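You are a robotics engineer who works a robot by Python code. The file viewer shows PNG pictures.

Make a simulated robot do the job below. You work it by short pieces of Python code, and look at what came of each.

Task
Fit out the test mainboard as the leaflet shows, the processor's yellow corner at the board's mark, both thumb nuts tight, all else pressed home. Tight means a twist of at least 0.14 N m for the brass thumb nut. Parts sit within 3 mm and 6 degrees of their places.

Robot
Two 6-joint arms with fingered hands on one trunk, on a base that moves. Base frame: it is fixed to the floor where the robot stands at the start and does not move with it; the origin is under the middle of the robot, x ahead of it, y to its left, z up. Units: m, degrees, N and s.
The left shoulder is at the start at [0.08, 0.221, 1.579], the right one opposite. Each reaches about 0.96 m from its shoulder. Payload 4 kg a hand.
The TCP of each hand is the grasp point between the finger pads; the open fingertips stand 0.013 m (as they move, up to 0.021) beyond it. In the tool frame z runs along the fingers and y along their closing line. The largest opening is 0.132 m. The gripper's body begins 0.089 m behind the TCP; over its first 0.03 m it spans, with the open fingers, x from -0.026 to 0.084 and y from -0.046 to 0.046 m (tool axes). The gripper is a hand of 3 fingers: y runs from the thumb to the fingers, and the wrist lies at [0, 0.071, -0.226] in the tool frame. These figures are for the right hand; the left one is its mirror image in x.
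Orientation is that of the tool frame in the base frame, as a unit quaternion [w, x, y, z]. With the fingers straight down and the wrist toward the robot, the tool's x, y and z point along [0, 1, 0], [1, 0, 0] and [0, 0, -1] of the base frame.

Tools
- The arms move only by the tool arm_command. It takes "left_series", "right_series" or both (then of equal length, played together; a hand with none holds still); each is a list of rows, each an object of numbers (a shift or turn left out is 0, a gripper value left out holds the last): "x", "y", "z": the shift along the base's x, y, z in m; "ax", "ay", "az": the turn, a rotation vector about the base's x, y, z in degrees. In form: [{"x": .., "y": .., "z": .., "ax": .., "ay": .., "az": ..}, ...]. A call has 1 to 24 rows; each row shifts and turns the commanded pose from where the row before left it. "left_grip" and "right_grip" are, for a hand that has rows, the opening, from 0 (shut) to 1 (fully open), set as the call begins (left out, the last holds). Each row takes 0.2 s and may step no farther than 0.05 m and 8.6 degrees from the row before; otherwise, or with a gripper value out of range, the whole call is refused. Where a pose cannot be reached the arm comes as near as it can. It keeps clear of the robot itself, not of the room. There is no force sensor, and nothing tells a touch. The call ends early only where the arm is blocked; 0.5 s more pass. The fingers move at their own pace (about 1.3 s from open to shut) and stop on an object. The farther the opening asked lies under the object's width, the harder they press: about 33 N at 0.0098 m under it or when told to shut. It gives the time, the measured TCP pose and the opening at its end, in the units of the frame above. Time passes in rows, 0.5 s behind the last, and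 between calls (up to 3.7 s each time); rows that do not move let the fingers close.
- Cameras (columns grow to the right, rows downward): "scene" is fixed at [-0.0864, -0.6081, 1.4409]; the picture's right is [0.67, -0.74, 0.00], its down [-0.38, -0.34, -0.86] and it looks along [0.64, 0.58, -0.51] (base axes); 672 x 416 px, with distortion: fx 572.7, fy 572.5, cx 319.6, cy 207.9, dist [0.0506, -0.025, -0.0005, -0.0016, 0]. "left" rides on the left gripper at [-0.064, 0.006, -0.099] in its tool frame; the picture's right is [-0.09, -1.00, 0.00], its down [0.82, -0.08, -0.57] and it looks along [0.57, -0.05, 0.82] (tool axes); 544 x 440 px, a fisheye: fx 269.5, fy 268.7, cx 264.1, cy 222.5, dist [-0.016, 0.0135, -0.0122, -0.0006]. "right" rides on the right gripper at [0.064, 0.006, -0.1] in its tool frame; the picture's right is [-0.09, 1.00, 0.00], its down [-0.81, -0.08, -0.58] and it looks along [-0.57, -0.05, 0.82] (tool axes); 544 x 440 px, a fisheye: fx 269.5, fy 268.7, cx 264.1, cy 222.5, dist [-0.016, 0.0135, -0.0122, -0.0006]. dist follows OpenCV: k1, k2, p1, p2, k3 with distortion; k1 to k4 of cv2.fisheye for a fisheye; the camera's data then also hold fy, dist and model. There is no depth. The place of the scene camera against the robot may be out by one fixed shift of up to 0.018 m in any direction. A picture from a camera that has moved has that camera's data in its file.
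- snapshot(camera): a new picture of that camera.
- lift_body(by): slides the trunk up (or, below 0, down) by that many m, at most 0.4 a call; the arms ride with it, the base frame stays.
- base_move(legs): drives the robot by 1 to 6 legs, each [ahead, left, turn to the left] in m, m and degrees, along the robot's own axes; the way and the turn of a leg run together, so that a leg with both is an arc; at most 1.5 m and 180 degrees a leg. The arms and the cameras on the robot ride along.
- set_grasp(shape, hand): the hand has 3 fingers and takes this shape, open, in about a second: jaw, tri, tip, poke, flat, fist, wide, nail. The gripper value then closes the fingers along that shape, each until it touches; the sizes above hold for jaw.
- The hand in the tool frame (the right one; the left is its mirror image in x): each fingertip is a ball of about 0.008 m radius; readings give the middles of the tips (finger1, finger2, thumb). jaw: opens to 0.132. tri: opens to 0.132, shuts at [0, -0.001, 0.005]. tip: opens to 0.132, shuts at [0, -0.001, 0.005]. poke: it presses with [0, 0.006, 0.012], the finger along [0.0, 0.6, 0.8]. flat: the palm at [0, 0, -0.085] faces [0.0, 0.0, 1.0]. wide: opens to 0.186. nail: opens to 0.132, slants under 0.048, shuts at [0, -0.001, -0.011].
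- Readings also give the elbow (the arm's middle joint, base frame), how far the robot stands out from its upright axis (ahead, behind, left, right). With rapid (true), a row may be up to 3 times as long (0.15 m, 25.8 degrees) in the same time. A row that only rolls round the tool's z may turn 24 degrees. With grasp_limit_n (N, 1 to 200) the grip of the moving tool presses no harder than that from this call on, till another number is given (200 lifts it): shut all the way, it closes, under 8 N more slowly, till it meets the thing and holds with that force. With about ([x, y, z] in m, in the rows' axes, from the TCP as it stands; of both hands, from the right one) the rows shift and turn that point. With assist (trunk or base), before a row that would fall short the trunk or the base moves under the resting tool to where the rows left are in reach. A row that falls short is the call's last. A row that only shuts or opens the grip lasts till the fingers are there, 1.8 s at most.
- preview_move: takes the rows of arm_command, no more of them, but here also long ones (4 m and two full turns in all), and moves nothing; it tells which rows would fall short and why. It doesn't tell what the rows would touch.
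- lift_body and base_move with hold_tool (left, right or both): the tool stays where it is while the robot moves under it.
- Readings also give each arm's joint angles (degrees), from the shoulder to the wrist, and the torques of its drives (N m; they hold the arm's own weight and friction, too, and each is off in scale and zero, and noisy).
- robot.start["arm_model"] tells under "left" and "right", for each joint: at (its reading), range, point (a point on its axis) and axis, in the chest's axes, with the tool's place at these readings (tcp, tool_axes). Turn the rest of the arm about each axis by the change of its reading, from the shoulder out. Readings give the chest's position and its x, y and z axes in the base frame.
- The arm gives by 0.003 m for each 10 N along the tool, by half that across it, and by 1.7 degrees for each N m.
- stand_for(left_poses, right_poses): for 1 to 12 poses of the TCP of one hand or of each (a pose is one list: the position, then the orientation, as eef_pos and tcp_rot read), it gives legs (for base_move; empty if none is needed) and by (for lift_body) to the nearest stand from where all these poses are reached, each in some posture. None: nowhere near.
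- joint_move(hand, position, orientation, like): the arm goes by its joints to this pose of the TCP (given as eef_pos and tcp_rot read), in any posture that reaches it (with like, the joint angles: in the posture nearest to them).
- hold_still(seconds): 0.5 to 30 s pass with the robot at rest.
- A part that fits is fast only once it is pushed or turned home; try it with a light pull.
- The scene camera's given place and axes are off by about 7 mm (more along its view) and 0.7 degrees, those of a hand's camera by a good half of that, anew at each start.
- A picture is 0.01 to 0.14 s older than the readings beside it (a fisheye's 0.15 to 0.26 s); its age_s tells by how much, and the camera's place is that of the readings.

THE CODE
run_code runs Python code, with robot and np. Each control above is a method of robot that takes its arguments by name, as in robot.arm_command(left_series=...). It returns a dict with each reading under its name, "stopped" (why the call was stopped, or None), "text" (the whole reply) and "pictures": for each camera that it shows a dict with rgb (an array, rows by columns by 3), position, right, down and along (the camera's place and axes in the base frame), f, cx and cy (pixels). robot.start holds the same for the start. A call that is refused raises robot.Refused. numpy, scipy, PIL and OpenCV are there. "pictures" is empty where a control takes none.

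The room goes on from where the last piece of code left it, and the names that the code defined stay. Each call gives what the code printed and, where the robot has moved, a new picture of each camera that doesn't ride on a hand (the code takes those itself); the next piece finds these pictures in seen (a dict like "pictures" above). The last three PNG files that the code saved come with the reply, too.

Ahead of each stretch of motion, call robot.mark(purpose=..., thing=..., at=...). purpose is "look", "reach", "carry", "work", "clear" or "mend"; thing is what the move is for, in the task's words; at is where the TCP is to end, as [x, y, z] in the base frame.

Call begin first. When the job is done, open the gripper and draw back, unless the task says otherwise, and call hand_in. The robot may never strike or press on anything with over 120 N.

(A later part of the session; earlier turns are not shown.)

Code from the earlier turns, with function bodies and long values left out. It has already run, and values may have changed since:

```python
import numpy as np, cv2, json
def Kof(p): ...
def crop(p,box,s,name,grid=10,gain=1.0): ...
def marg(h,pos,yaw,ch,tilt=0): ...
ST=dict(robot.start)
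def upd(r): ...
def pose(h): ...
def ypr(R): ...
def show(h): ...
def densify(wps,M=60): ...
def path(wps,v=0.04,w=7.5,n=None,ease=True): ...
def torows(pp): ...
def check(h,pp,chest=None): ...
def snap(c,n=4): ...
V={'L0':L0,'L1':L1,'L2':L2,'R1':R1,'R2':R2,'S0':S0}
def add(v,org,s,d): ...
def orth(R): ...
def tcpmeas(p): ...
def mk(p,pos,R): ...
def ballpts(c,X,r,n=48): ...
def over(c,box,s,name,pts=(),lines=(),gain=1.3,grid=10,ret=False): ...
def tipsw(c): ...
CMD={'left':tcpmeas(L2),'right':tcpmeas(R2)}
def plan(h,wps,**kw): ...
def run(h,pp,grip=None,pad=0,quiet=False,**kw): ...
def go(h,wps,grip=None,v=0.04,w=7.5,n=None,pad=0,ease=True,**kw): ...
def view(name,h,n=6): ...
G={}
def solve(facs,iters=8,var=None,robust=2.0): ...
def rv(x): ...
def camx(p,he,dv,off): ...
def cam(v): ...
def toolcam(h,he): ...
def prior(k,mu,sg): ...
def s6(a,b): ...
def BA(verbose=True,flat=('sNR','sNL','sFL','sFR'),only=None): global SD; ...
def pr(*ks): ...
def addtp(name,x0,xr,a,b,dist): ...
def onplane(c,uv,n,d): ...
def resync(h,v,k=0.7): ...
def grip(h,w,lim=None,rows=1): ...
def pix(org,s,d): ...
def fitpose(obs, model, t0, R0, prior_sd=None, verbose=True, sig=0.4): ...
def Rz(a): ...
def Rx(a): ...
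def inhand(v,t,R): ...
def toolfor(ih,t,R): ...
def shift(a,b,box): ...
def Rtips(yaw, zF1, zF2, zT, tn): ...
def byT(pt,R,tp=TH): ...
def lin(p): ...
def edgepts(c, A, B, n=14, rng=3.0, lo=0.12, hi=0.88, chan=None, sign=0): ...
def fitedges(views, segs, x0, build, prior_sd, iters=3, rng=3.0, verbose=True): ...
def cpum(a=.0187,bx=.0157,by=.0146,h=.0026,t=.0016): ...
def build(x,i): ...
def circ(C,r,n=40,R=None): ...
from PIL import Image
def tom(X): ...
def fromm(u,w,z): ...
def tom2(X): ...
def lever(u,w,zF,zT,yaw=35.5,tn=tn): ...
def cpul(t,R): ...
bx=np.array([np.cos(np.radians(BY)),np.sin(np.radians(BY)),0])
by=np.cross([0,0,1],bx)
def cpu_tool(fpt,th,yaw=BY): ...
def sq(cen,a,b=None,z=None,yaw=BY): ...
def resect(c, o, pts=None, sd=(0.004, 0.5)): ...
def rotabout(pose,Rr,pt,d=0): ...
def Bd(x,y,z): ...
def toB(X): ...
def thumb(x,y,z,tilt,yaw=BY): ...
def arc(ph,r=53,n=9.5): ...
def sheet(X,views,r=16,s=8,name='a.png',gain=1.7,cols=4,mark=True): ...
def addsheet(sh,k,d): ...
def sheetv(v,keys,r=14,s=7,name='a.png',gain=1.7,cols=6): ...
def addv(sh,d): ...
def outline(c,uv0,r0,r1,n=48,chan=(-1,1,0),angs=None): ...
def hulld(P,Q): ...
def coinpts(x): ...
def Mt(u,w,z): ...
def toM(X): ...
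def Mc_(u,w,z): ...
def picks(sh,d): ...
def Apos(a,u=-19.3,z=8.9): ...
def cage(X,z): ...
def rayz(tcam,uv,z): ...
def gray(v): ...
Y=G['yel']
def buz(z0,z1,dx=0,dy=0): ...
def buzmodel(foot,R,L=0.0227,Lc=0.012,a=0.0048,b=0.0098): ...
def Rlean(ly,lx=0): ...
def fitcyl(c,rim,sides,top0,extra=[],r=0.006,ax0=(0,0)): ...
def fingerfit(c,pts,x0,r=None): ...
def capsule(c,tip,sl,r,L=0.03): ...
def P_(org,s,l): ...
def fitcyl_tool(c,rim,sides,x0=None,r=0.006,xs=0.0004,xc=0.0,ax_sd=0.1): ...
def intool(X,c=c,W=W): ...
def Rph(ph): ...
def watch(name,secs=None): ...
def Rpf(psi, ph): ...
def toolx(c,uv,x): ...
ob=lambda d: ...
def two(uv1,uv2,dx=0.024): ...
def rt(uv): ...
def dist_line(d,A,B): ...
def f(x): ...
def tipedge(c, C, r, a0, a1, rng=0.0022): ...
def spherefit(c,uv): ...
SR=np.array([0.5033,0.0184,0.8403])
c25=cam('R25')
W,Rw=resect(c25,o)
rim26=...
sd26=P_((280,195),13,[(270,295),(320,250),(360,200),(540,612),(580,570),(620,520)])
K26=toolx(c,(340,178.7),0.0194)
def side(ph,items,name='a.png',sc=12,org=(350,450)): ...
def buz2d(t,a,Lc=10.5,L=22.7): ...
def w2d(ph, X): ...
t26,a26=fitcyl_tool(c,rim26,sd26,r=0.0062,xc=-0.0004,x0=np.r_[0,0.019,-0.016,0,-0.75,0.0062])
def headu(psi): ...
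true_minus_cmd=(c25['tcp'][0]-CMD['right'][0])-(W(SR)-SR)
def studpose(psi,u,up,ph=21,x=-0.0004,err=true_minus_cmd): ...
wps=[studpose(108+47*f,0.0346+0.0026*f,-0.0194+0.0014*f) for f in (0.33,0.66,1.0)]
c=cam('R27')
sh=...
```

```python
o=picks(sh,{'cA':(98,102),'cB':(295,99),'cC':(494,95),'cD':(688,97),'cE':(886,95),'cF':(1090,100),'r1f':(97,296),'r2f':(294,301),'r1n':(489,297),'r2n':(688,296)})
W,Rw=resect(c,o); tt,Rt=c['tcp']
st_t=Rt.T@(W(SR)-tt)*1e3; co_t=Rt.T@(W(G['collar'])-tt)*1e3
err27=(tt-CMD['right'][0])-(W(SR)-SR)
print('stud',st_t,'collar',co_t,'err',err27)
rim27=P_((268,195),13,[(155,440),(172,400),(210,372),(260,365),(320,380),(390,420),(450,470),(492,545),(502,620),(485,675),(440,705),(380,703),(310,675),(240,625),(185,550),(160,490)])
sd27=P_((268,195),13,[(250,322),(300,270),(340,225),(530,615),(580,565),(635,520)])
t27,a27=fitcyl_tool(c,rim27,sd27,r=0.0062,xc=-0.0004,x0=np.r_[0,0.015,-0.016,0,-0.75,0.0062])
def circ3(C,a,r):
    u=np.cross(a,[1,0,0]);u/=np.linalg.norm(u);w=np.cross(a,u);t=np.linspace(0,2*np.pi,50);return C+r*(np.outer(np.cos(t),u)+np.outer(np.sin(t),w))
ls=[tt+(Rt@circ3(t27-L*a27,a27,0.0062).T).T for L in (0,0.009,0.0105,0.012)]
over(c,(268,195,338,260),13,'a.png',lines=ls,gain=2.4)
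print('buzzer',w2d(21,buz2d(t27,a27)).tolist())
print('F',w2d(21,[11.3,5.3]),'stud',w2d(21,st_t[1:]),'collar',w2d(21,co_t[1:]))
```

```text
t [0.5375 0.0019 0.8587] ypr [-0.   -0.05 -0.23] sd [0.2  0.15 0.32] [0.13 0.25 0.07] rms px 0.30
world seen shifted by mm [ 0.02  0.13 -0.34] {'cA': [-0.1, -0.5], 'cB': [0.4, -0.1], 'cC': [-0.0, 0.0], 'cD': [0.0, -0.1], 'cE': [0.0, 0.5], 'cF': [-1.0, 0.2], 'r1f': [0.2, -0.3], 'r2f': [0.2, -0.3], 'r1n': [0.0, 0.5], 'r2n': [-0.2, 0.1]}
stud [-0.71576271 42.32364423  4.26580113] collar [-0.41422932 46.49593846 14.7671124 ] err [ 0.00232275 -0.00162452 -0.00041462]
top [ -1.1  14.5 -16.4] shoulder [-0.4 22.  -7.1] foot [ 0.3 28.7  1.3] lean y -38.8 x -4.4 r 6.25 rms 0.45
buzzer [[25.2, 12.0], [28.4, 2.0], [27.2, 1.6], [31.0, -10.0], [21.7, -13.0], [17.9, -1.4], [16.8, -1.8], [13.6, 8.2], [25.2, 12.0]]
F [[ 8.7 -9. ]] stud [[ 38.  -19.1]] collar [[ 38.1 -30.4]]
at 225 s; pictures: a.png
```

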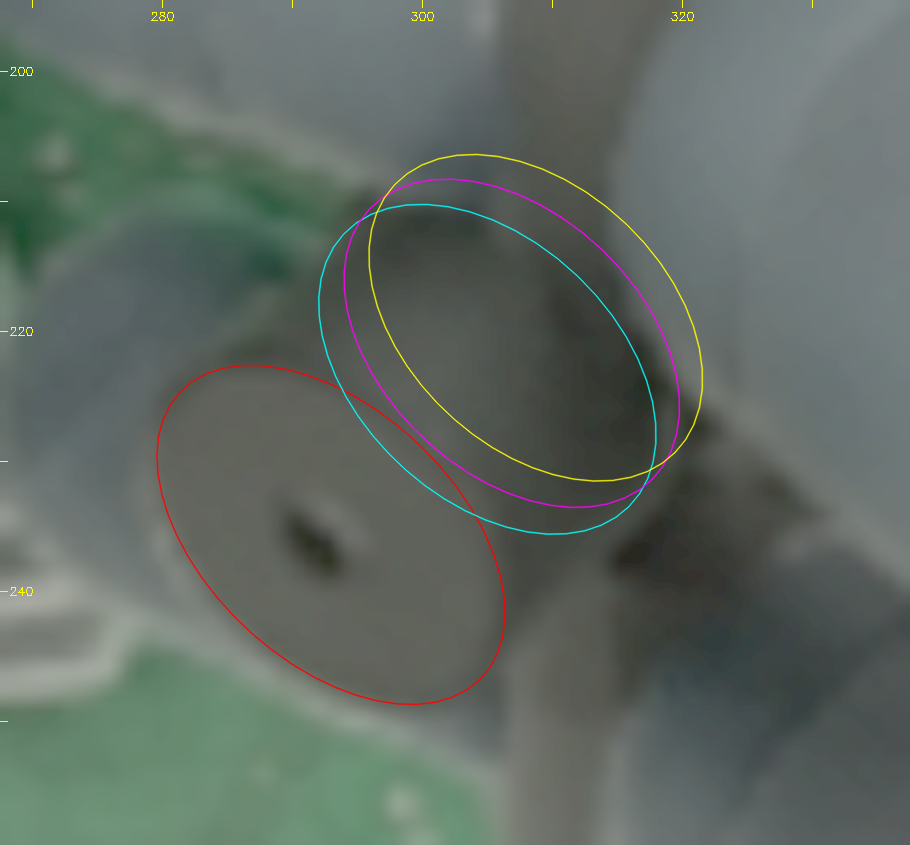

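```python
sp=lambda u,up: studpose(155,u/1e3,up/1e3,err=err27)
robot.mark(purpose='mend',thing='buzzer',at=sp(28,2.2)[0].tolist())
pp=[CMD['right'],sp(38,-12),sp(38,-4),sp(37.5,1.5),sp(36,3),sp(33.5,3),sp(31.5,3),sp(29.7,2.7),sp(28,2.2)]
run('right',pp,pad=2)
print(ST['right_fingertips'])
view('R28','right'); c=cam('R28')
crop(c,(268,190,338,255),13,'a.png',gain=2.4)
crop(c,(200,120,400,320),5,'b.png',gain=1.8)
```

```text
right t227.2 at [0.527  0.0069 0.8378] err mm [ 0.8 -0.9 -0.7] deg [ 0.05 -0.12 -0.06] w 0.0076 q [-56.7, 2.9, 0.0, 60.5, -66.8, -70.7, -69.4] tau [-1.43, 6.26, -2.41, 7.67, -0.72, -0.49, 0.32] stopped None
[[0.0114, 0.0123, 0.0046], [-0.0122, 0.0117, 0.0047], [-0.0001, -0.0113, 0.0042]]
at 227 s; pictures: scene, a.png, b.png
```

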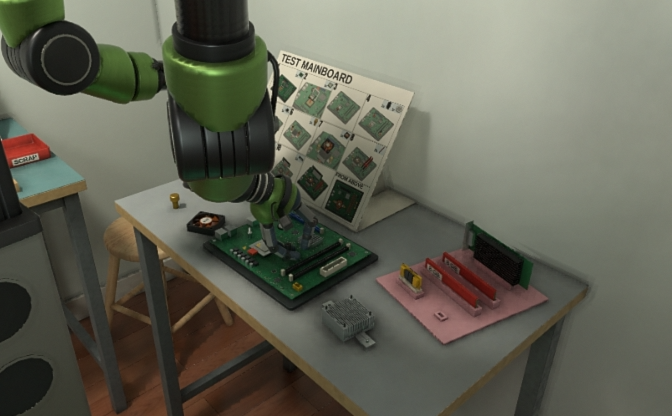

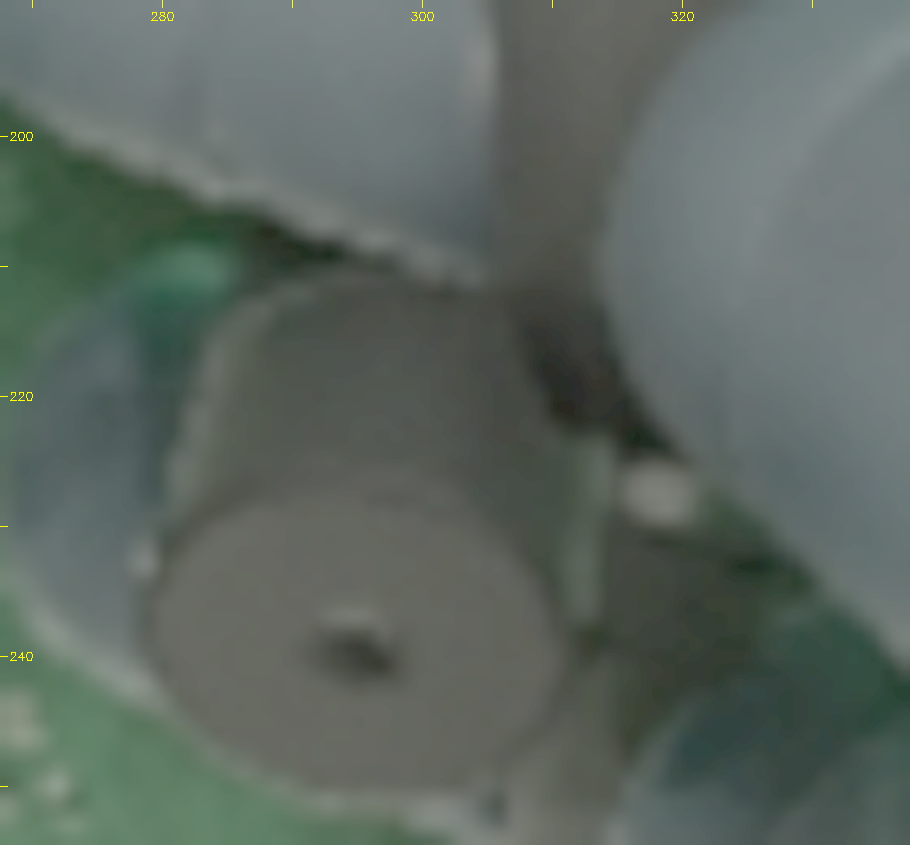

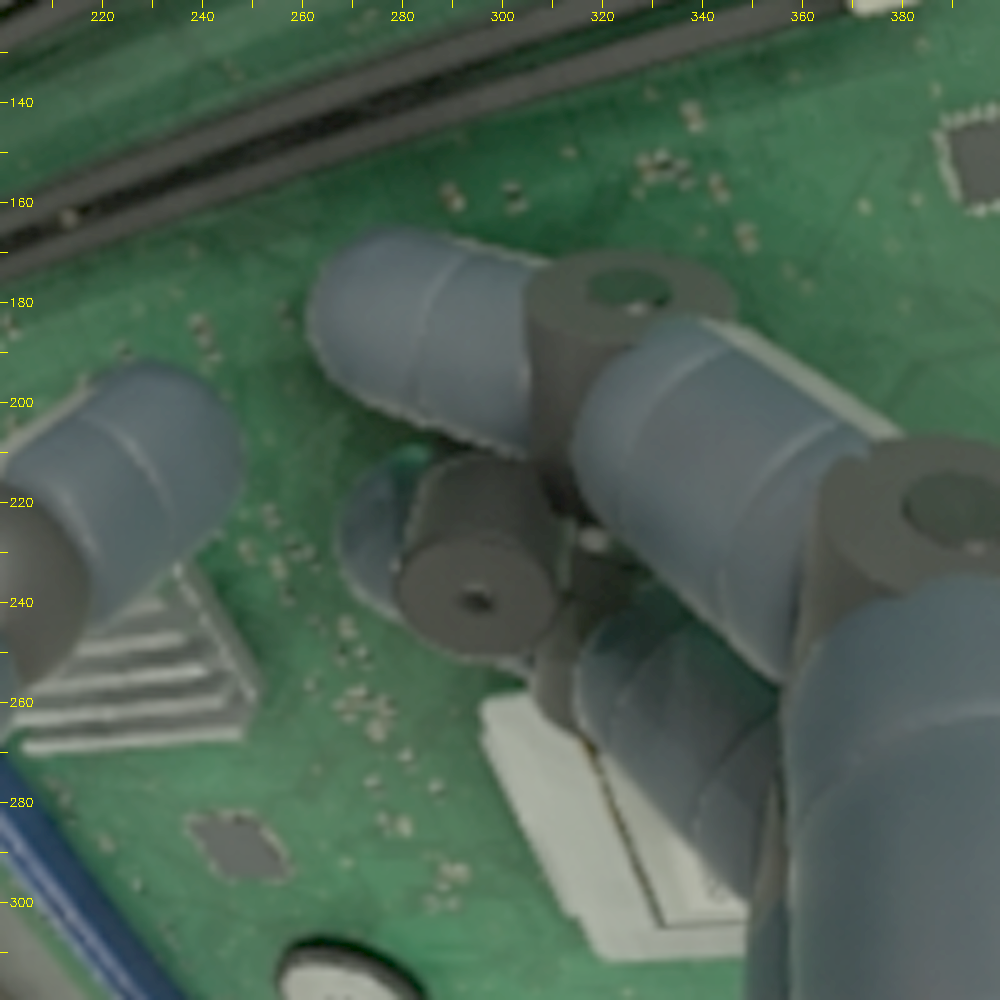

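```python
rim28=P_((268,190),13,[(148,630),(165,560),(215,515),(280,493),(360,490),(440,505),(510,545),(555,600),(568,670),(545,735),(490,778),(410,795),(320,790),(240,760),(180,705)])
sd28=P_((268,190),13,[(166,490),(182,420),(198,360),(600,610),(610,530),(616,460)])
t28,a28=fitcyl_tool(c,rim28,sd28,r=0.0062,xc=-0.0004,x0=np.r_[0,0.015,-0.016,0,-0.2,0.0062])
tt,Rt=c['tcp']
ls=[tt+(Rt@circ3(t28-L*a28,a28,0.0062).T).T for L in (0,0.0105)]
over(c,(268,190,338,255),13,'a.png',lines=ls,gain=2.4)
print('buzzer',w2d(21,buz2d(t28,a28)).tolist())
stt=toolx(c,(318.3,227.3),-0.0004);print(stt,w2d(21,stt[1:]))
S=(t28-0.0105*a28)[1:]*1e3;Ft=np.array([11.3,5.3]);e=np.array([np.cos(np.radians(43)),-np.sin(np.radians(43))]);print('along',(S-Ft)@e,'perp',(S-Ft)@np.array([e[1],-e[0]]))
```

```text
top [ -1.6  15.2 -18. ] shoulder [-0.3 18.2 -6.4] foot [ 0.9 20.7  3.9] lean y -14.1 x -6.5 r 6.48 rms 0.77
buzzer [[26.7, 10.6], [25.5, 0.1], [24.3, 0.3], [22.8, -11.8], [13.1, -10.7], [14.5, 1.5], [13.4, 1.6], [14.6, 12.0], [26.7, 10.6]]
[ -0.4         25.07140802 -13.15013522] [[28.1  3.3]]
along 13.702107901835475 perp 5.1786079880407145
at 227 s; pictures: a.png
```

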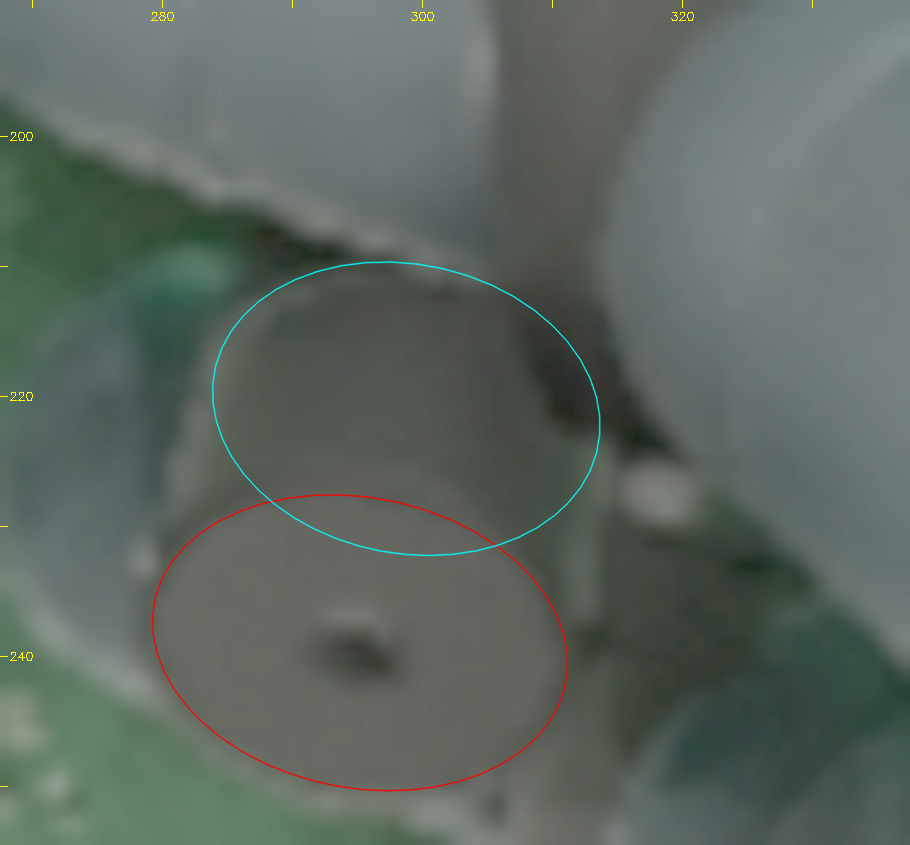

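```python
robot.mark(purpose='mend',thing='buzzer',at=sp(20.4,-0.7)[0].tolist())
pp=[CMD['right']]+[sp(28-7.6*f,2.2-2.9*f) for f in (0.25,0.5,0.75,1)]
run('right',pp,pad=2)
print(ST['right_fingertips'])
view('R29','right'); c=cam('R29')
crop(c,(255,185,325,250),13,'a.png',gain=2.4)
```

```text
right t228.8 at [0.5208 0.0098 0.8408] err mm [ 1.5 -1.2 -0.6] deg [ 0.05 -0.12 -0.06] w 0.0066 q [-57.9, 2.5, 0.0, 61.5, -66.2, -71.9, -69.6] tau [-1.62, 6.98, -1.9, 7.56, -0.83, -0.51, 0.38] stopped None
[[0.0114, 0.0123, 0.0046], [-0.0125, 0.0123, 0.0054], [-0.0001, -0.0113, 0.0042]]
at 229 s; pictures: scene, a.png
```

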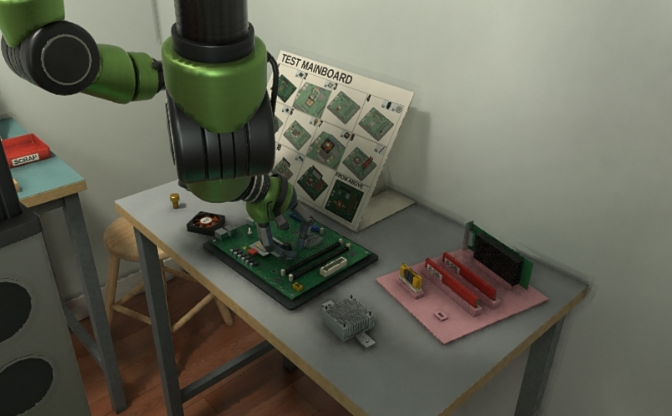

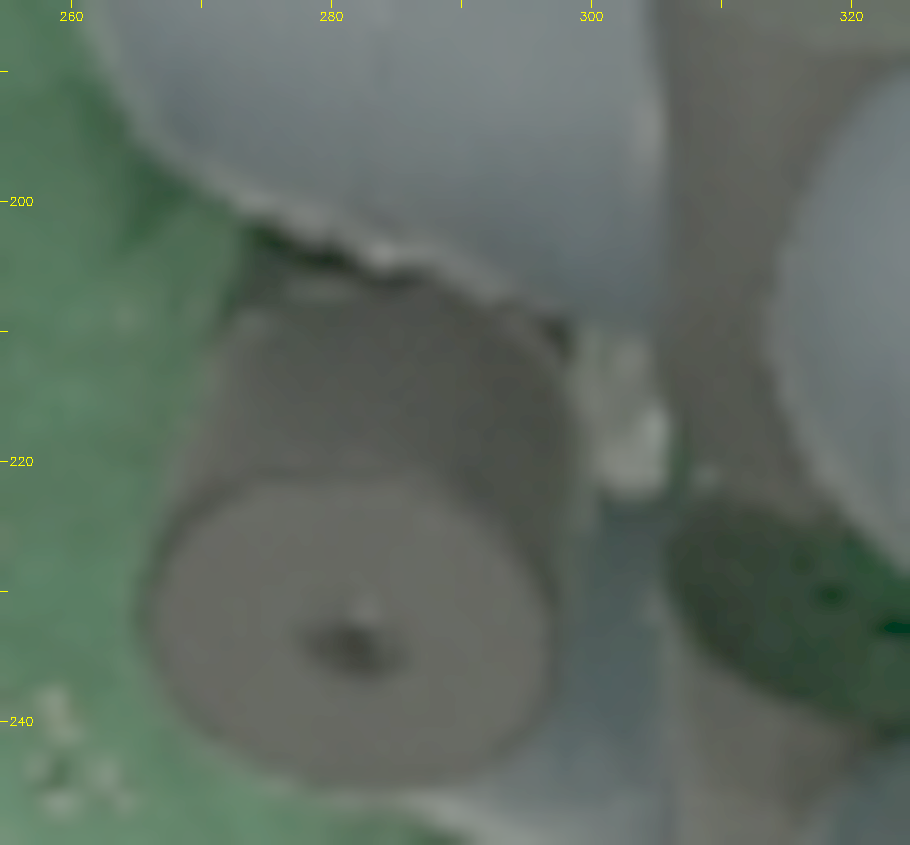

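```python
def buzlines(c,t,a,yaw=0,Lc=0.0105,L=0.0227,A=0.0048,B=0.0098,r=0.0062):
    tt,Rt=c['tcp'];e=np.cross(a,[1,0,0]);e/=np.linalg.norm(e);f=np.cross(e,a)
    g=np.radians(yaw);e,f=e*np.cos(g)+f*np.sin(g),f*np.cos(g)-e*np.sin(g)
    ls=[circ3(t,a,r),circ3(t-Lc*a,a,r)]
    q=[t+sx*A/2*f+sy*B/2*e for sx,sy in ((1,1),(1,-1),(-1,-1),(-1,1),(1,1))]
    ls.append(np.array(q)-L*a)
    for k in range(4): ls.append(np.array([q[k]-L*a,q[k]-Lc*a]))
    return [tt+(Rt@l.T).T for l in ls]
def alongperp(t,a,Ft=(11.3,5.3),sl=43):
    S=(t-0.0105*a)[1:]*1e3;e=np.array([np.cos(np.radians(sl)),-np.sin(np.radians(sl))]);d=S-np.array(Ft);print('along %.1f perp %.1f'%(d@e,d@np.array([e[1],-e[0]])))
rim29=P_((255,185),13,[(145,625),(160,555),(205,505),(265,478),(340,472),(420,482),(490,520),(535,570),(555,640),(540,710),(490,762),(410,788),(320,786),(240,758),(175,700)])
sd29=P_((255,185),13,[(158,520),(185,440),(212,365),(572,600),(590,520),(596,470)])
t29,a29=fitcyl_tool(c,rim29,sd29,r=0.0062,xc=-0.0004,x0=np.r_[0,0.010,-0.014,0,-0.2,0.0062])
alongperp(t29,a29)
over(c,(255,185,325,250),13,'a.png',lines=buzlines(c,t29,a29),gain=2.4)
print('buzzer',w2d(21,buz2d(t29,a29)).tolist())
stt=toolx(c,(303,219.5),-0.0004);print(stt,w2d(21,stt[1:]))
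```

```text
top [ -0.8  10.2 -14.6] shoulder [-0.4 12.7 -2.9] foot [ 0.  14.9  7.6] lean y -12.0 x -2.0 r 6.34 rms 0.45
along 7.4 perp 6.3
buzzer [[20.8, 9.0], [19.2, -1.3], [18.0, -1.2], [16.1, -13.2], [6.4, -11.7], [8.3, 0.4], [7.1, 0.6], [8.8, 10.9], [20.8, 9.0]]
[-0.4        19.70789561 -6.89016954] [[20.9 -0.6]]
at 229 s; pictures: a.png
```

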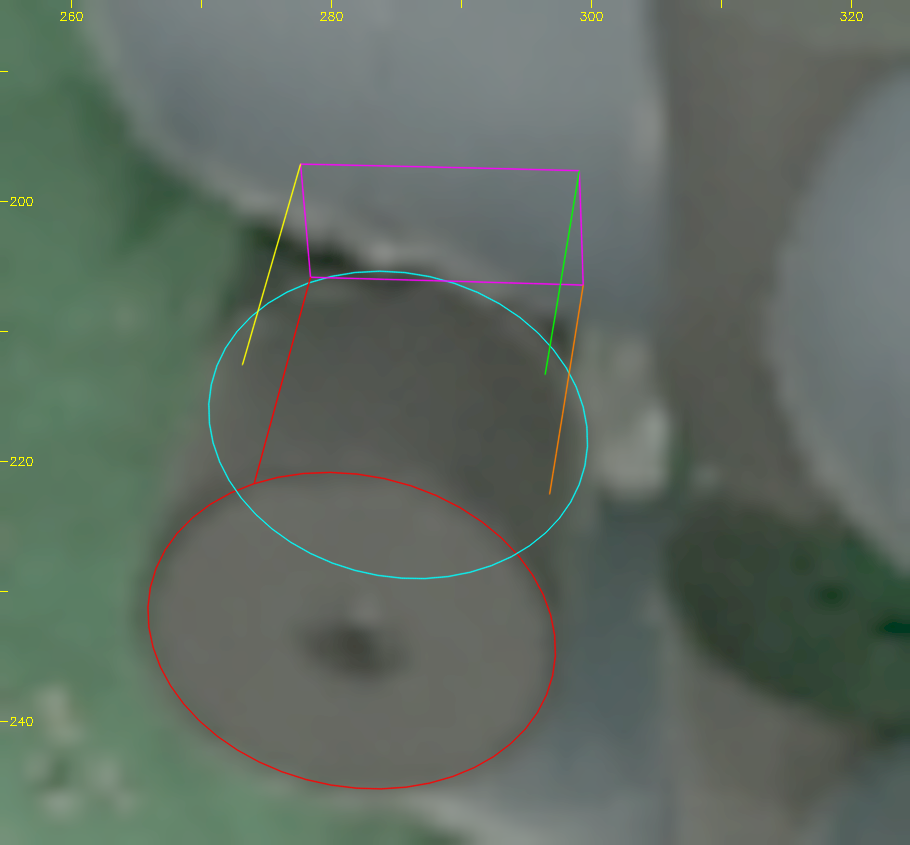

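```python
robot.mark(purpose='mend',thing='buzzer',at=sp(18,-1.3)[0].tolist())
pp=[CMD['right']]+[sp(18.3,-1.0),sp(16.3,-1.3),sp(16.2,-1.3),sp(18.5,-1.3)]
run('right',pp,pad=2)
print(ST['right_fingertips'])
view('R30','right'); c=cam('R30')
crop(c,(245,180,315,245),13,'a.png',gain=2.4)
```

```text
right t230.0 at [0.5198 0.0098 0.8414] err mm [ 2.2 -2.  -0.6] deg [ 0.05 -0.12 -0.06] w 0.0064 q [-58.3, 2.4, 0.0, 61.8, -66.0, -72.3, -69.6] tau [-0.81, 6.32, -2.41, 7.45, -0.63, -0.37, 0.28] stopped None
[[0.0114, 0.0123, 0.0046], [-0.0125, 0.0123, 0.0054], [-0.0001, -0.0113, 0.0042]]
at 230 s; pictures: scene, a.png
```

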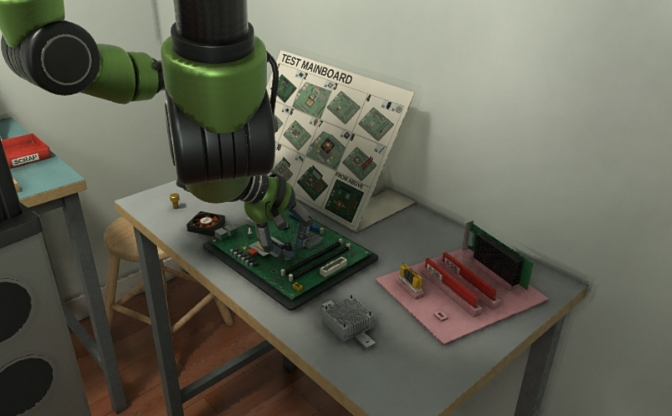

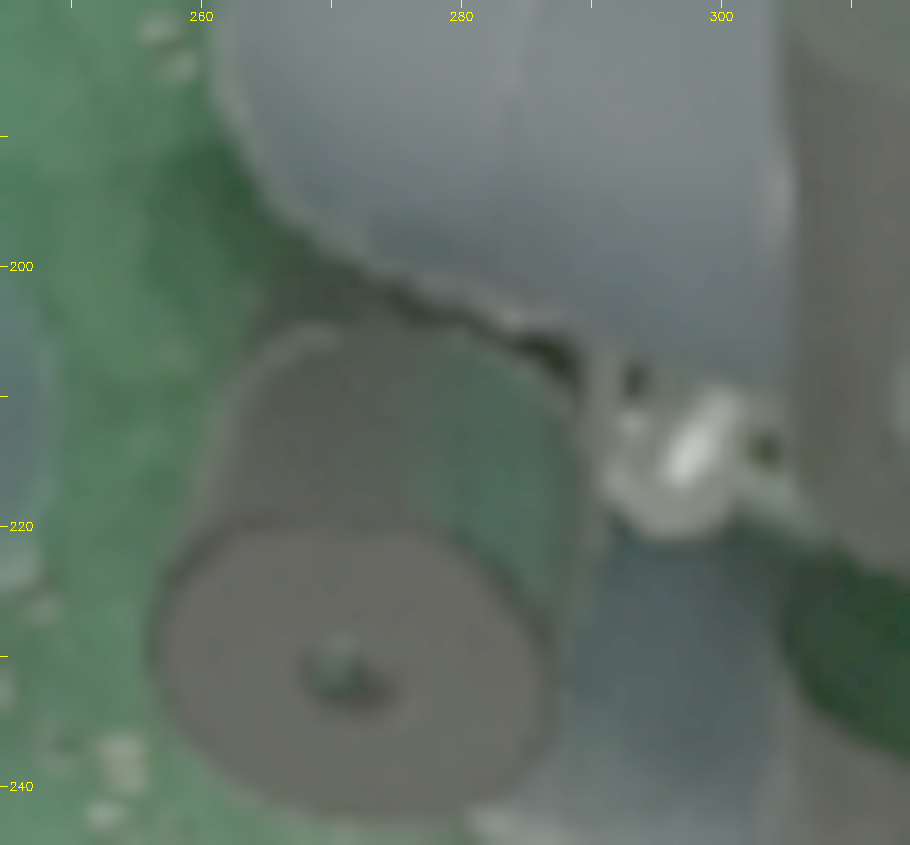

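```python
rim30=P_((245,180),13,[(152,650),(165,590),(205,545),(260,522),(330,518),(410,532),(480,570),(530,620),(555,690),(540,750),(495,797),(420,822),(330,815),(250,785),(185,725)])
sd30=P_((245,180),13,[(178,540),(198,470),(218,400),(572,620),(590,540),(602,470)])
t30,a30=fitcyl_tool(c,rim30,sd30,r=0.0062,xc=-0.0004,x0=np.r_[0,0.006,-0.013,0,-0.2,0.0062])
alongperp(t30,a30)
over(c,(245,180,315,245),13,'a.png',lines=buzlines(c,t30,a30),gain=2.4)
print('buzzer',w2d(21,buz2d(t30,a30)).tolist())
stt=toolx(c,(296.5,217),-0.0004);print(stt,w2d(21,stt[1:]))
# the plug as it stood in its foam, for its size
c4=cam('R4');crop(c4,(238,150,288,205),16,'b.png',gain=2.4)
```

```text
top [ -1.4   6.4 -11.9] shoulder [-0.4  9.  -0.3] foot [ 0.6 11.4 10.1] lean y -12.8 x -5.1 r 6.35 rms 0.41
along 2.9 perp 6.9
buzzer [[16.3, 8.0], [14.8, -2.4], [13.6, -2.2], [11.8, -14.3], [2.1, -12.9], [3.9, -0.8], [2.7, -0.7], [4.2, 9.7], [16.3, 8.0]]
[-0.4        17.23087147 -4.66723781] [[17.8 -1.8]]
at 230 s; pictures: a.png, b.png
```

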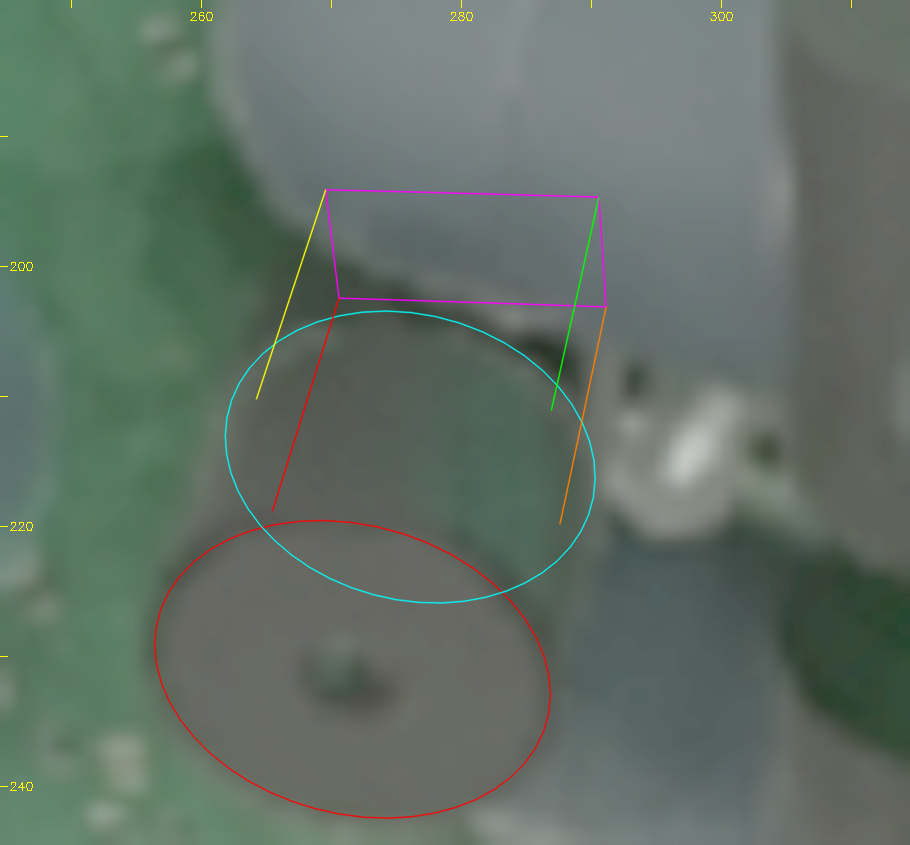

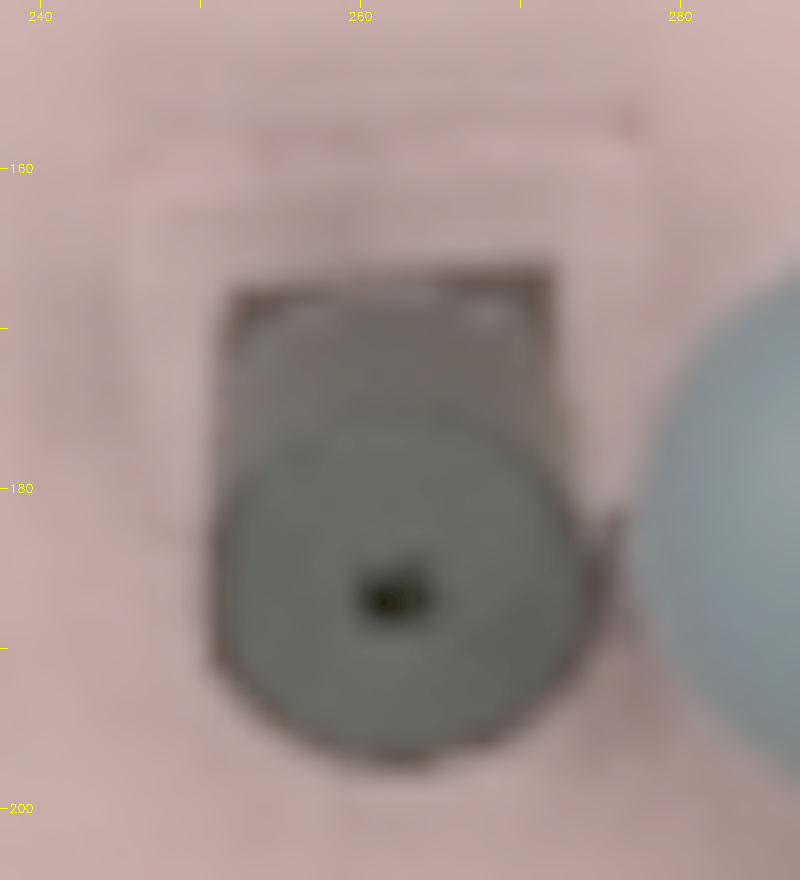

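```python
foot_t=np.array([0.0002,0.0110,0.0101])
def hdrpose(ph,dz,dx=0.,dy=0.,err=np.array([0.0015,-0.0008,-0.0008]),tp=None):
    tp=foot_t if tp is None else tp
    R=Rpf(85.44,ph); return (Y+bx*dx/1e3+by*dy/1e3+np.array([0,0,dz/1e3])-R@tp-err,R)
hv=hdrpose(13,4.0)
robot.mark(purpose='carry',thing='buzzer',at=hv[0].tolist())
a=sp(20,-21); mid=((a[0]*0.25+hv[0]*0.75)*[1,1,0]+[0,0,0.858],Rpf(98,17))
pp=[CMD['right'],sp(19.5,-6),sp(20,-15)]+path([sp(20,-15),a,mid,(hv[0]+[0,0,0.007],hv[1]),hv],n=12)[1:]
print(check('right',pp)); print(robot.preview_move(right_series=torows(pp))['text'][:200])
run('right',pp,pad=2)
print(ST['right_fingertips'])
view('R31','right'); c=cam('R31'); V['S17']=snap('scene',8); G['dv_S17']=G['dv_S0']
crop(c,(245,180,315,245),13,'a.png',gain=2.4)
crop(cam('S17'),(272,250,322,300),18,'b.png',gain=2.4)
sh=sheetv('R31',['hsL','cA','cB','cC','cD','cF','r1f','r2f','studL','collar','yel','r2n'],name='c.png')
```

```text
([42, 42, 41, 38, 33, 28, 24, 19, 16, 12, 9, 6, 5, 4, 5], array([ -46.,    6.,    0.,   61.,  -32., -110.,  -39.]))
every row is in reach
right fingertips at the last pose, as now bent (base frame): [[0.447, -0.056, 0.834], [0.471, -0.058, 0.833], [0.457, -0.08, 0.84]]
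right t233.3 at [ 0.4571 -0.0677  0.8415] err mm [ 1.3 -1.4 -0.3] deg [-0.34 -0.05 -0.05] w 0.0064 q [-46.1, 6.3, 0.0, 60.6, -32.7, -109.6, -38.1] tau [-0.57, 6.69, -2.41, 6.41, -0.34, -0.73, 0.44] stopped None
[[0.0114, 0.0123, 0.0046], [-0.0125, 0.0123, 0.0054], [-0.0001, -0.0113, 0.0042]]
at 233 s; pictures: scene, a.png, b.png, c.png
```

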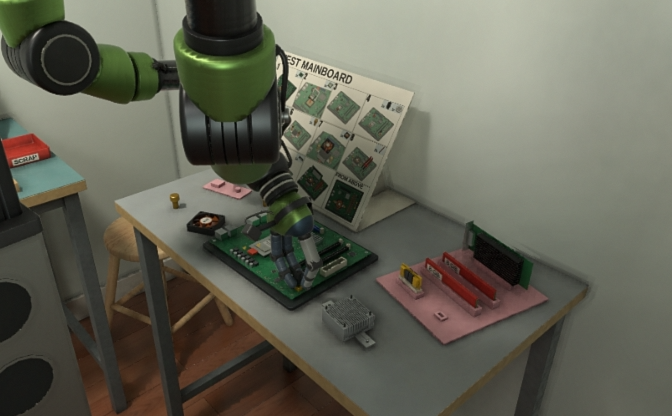

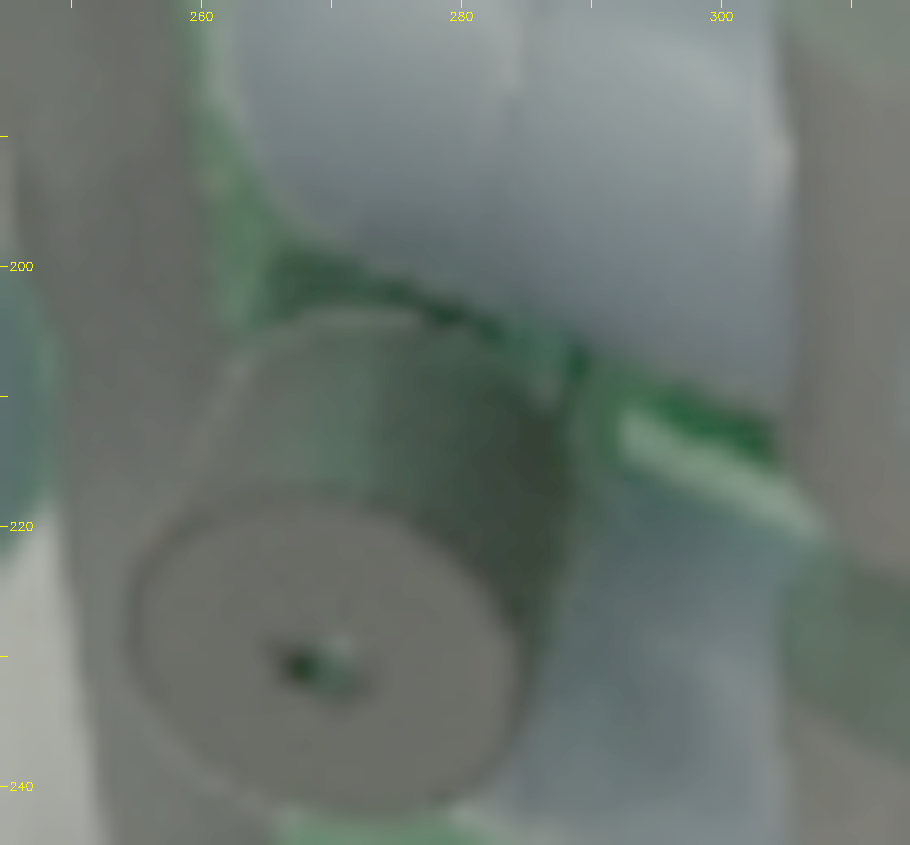

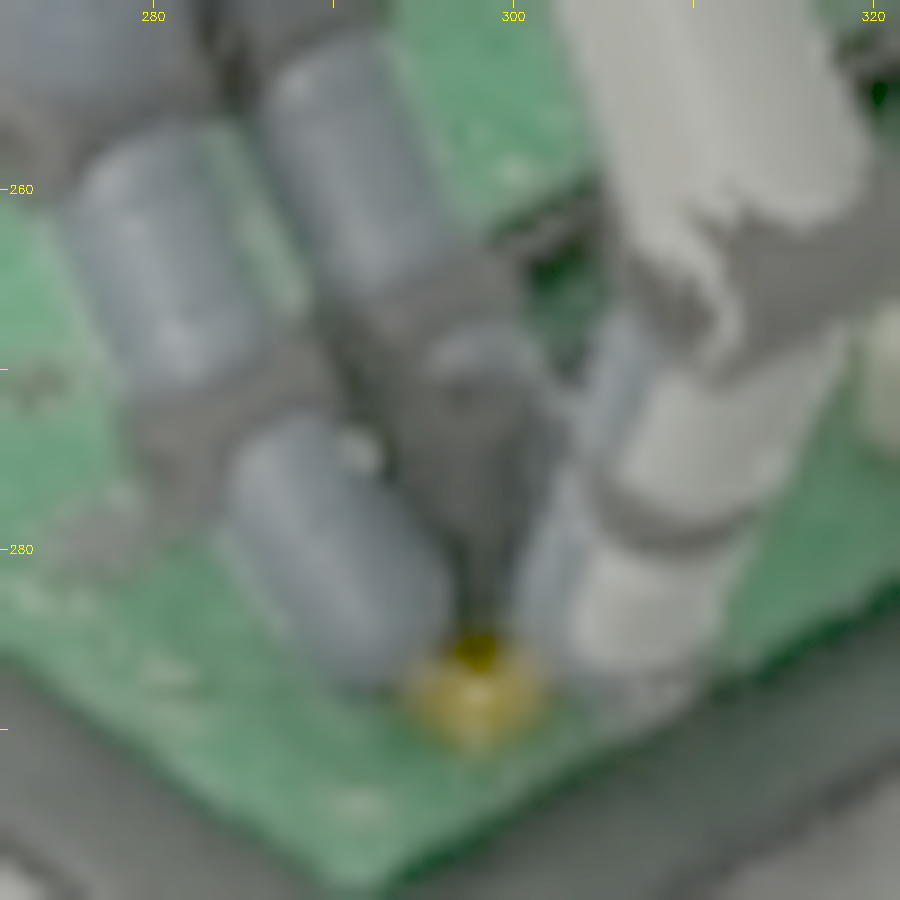

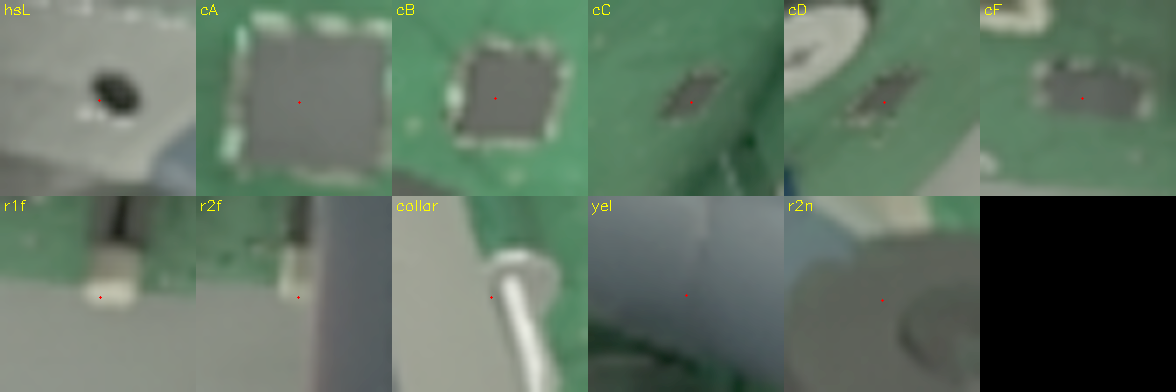

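```python
o=picks(sh,{'hsL':(115,94),'cA':(315,100),'cB':(508,94),'cC':(693,95),'cD':(887,95),'cF':(1093,91),'r1f':(112,295),'collar':(520,287)})
W,Rw=resect(c,o); tt,Rt=c['tcp']
Yc=Y-bx*0.00017
hd_t=Rt.T@(W(Yc)-tt)*1e3; err31=(tt-CMD['right'][0])-(W(Y)-Y)
print('header in tool',hd_t,'err',err31*1e3)
rim31=P_((245,180),13,[(133,625),(145,570),(185,525),(245,500),(320,497),(395,515),(460,555),(505,610),(526,680),(515,745),(475,795),(410,816),(320,812),(240,780),(170,715)])
sd31=P_((245,180),13,[(180,500),(205,435),(230,375),(545,640),(565,560),(582,490)])
t31,a31=fitcyl_tool(c,rim31,sd31,r=0.0062,xc=-0.0004,x0=np.r_[0,0.006,-0.013,0,-0.2,0.0062])
alongperp(t31,a31)
hdl=[W(np.array(sq(Yc,0.00255,0.00525)))]
over(c,(245,180,315,245),13,'a.png',lines=buzlines(c,t31,a31)+hdl,gain=2.4)
print('buzzer',w2d(13,buz2d(t31,a31)).tolist(),'header',w2d(13,hd_t[1:]))
cs=cam('S17')
Wi=lambda X:X-(W(Y)-Y)
over(cs,(282,262,312,295),27,'b.png',lines=[Wi(l) for l in buzlines(c,t31,a31)]+[sq(Yc,0.0051,0.0077)],gain=2.4)
```

```text
t [ 0.4576 -0.0658  0.8402] ypr [-0.03 -0.02 -0.07] sd [0.2  0.19 0.34] [0.13 0.2  0.08] rms px 0.56
world seen shifted by mm [ 0.15  1.37 -0.93] {'hsL': [0.1, 0.2], 'cA': [0.2, -0.2], 'cB': [0.1, -0.1], 'cC': [0.1, -0.0], 'cD': [0.1, -0.0], 'cF': [0.0, 0.4], 'r1f': [-0.2, -0.5], 'collar': [-2.5, 0.3]}
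header in tool [ 0.46807975 13.71697648 14.67764452] err [ 1.46182889 -2.30229553  0.33903133]
top [ -0.6   5.7 -12.3] shoulder [-0.4  8.8 -0.6] foot [-0.2 11.5  9.7] lean y -14.6 x -1.0 r 6.23 rms 0.53
along 2.9 perp 7.4
buzzer [[14.5, 10.8], [14.7, 0.3], [13.5, 0.3], [13.9, -11.9], [4.1, -12.2], [3.7, 0.0], [2.5, -0.0], [2.3, 10.5], [14.5, 10.8]] header [[ 10.1 -17.4]]
at 233 s; pictures: a.png, b.png
```

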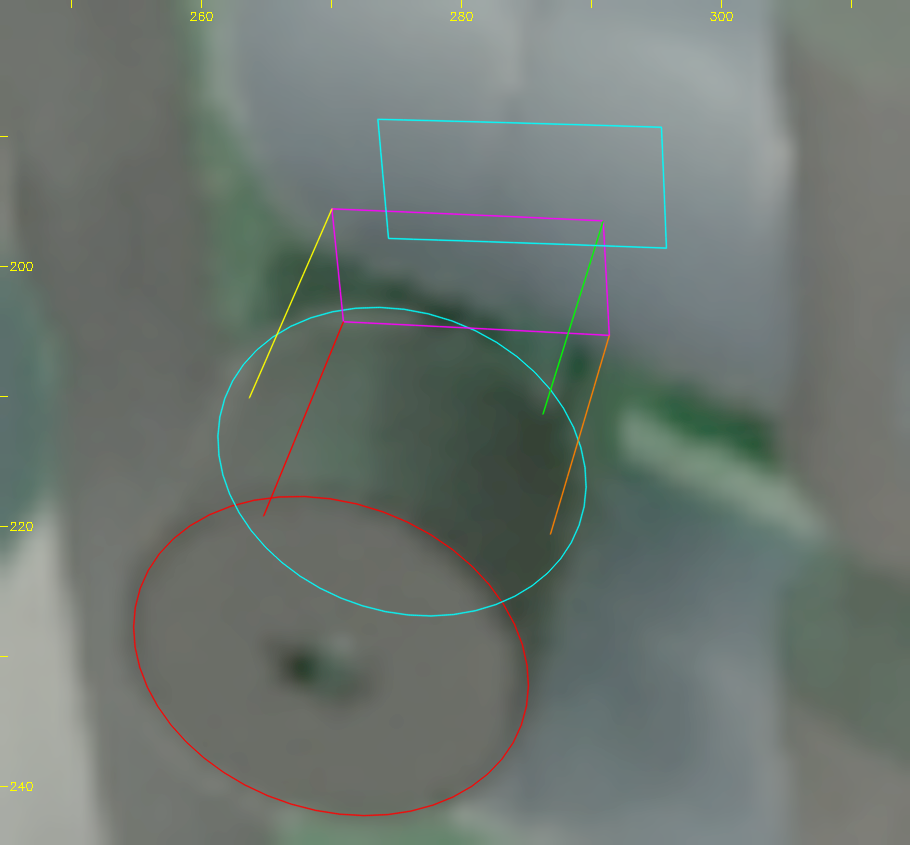

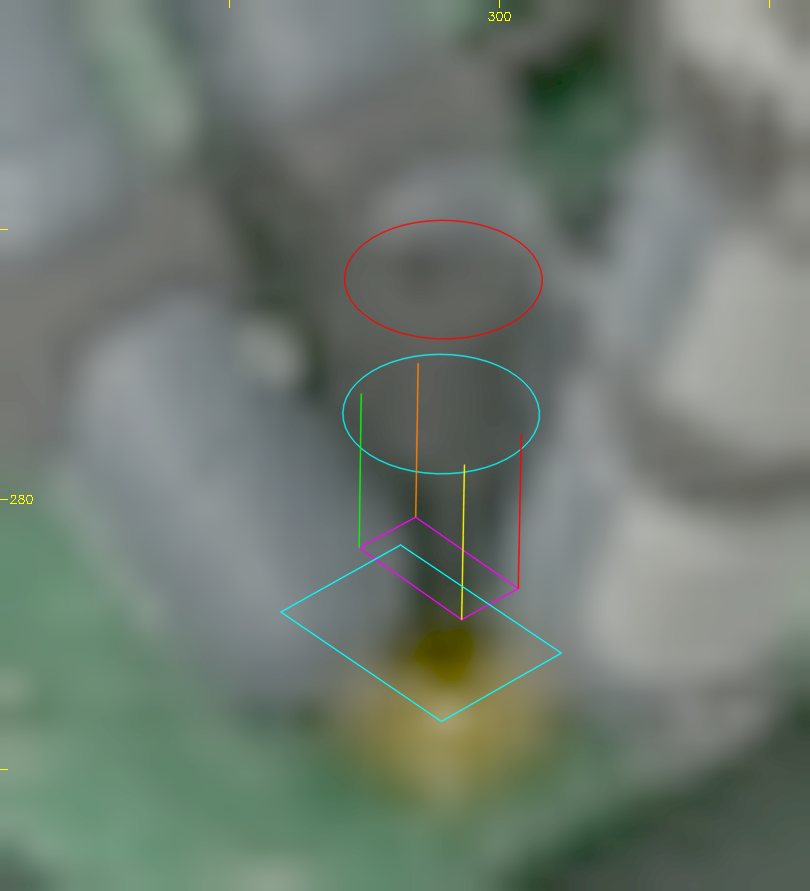

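```python
foot_t=np.array([0.0005,0.0109,0.0098])
hp=lambda ph,dz,dx=0.,dy=0.: hdrpose(ph,dz,dx-0.17,dy,err=err31)
print('now',(hp(13,5.3,0,-1.7)[0]-CMD['right'][0])*1e3)
robot.mark(purpose='carry',thing='buzzer',at=hp(8,-0.7,0,0.4)[0].tolist())
run('right',[CMD['right'],hp(10.5,3,0,0.2),hp(8,1.2,0,0.5),hp(8,0.2,0,0.5),hp(8,-0.7,0,0.3)],pad=2)
view('R32','right'); c=cam('R32'); V['S18']=snap('scene',8); G['dv_S18']=G['dv_S0']
print(shift(V['R31'],V['R32'],(257,220,283,240)),shift(V['R31'],V['R32'],(275,170,335,200)))
crop(c,(245,180,315,245),13,'a.png',gain=2.4)
crop(cam('S18'),(272,250,322,300),18,'b.png',gain=2.4)
sh=sheetv('R32',['hsL','cA','cB','cC','cD','cF','r1f','r2f','studL','yel'],name='c.png')
```

```text
now [ 0.03498573 -0.17280185 -0.15383745]
right t234.7 at [ 0.4584 -0.0672  0.8351] err mm [ 2.5 -1.8  0.3] deg [-0.26  0.03 -0.15] w 0.007 q [-44.3, 3.7, 0.0, 64.5, -30.6, -105.8, -39.4] tau [-0.14, 6.31, -2.26, 7.15, -0.85, -0.05, 0.58] stopped None
(array([-0.63,  2.7 ], dtype=float32), 0.968) (array([-1.5 ,  1.15], dtype=float32), 0.944)
at 235 s; pictures: scene, a.png, b.png, c.png
```

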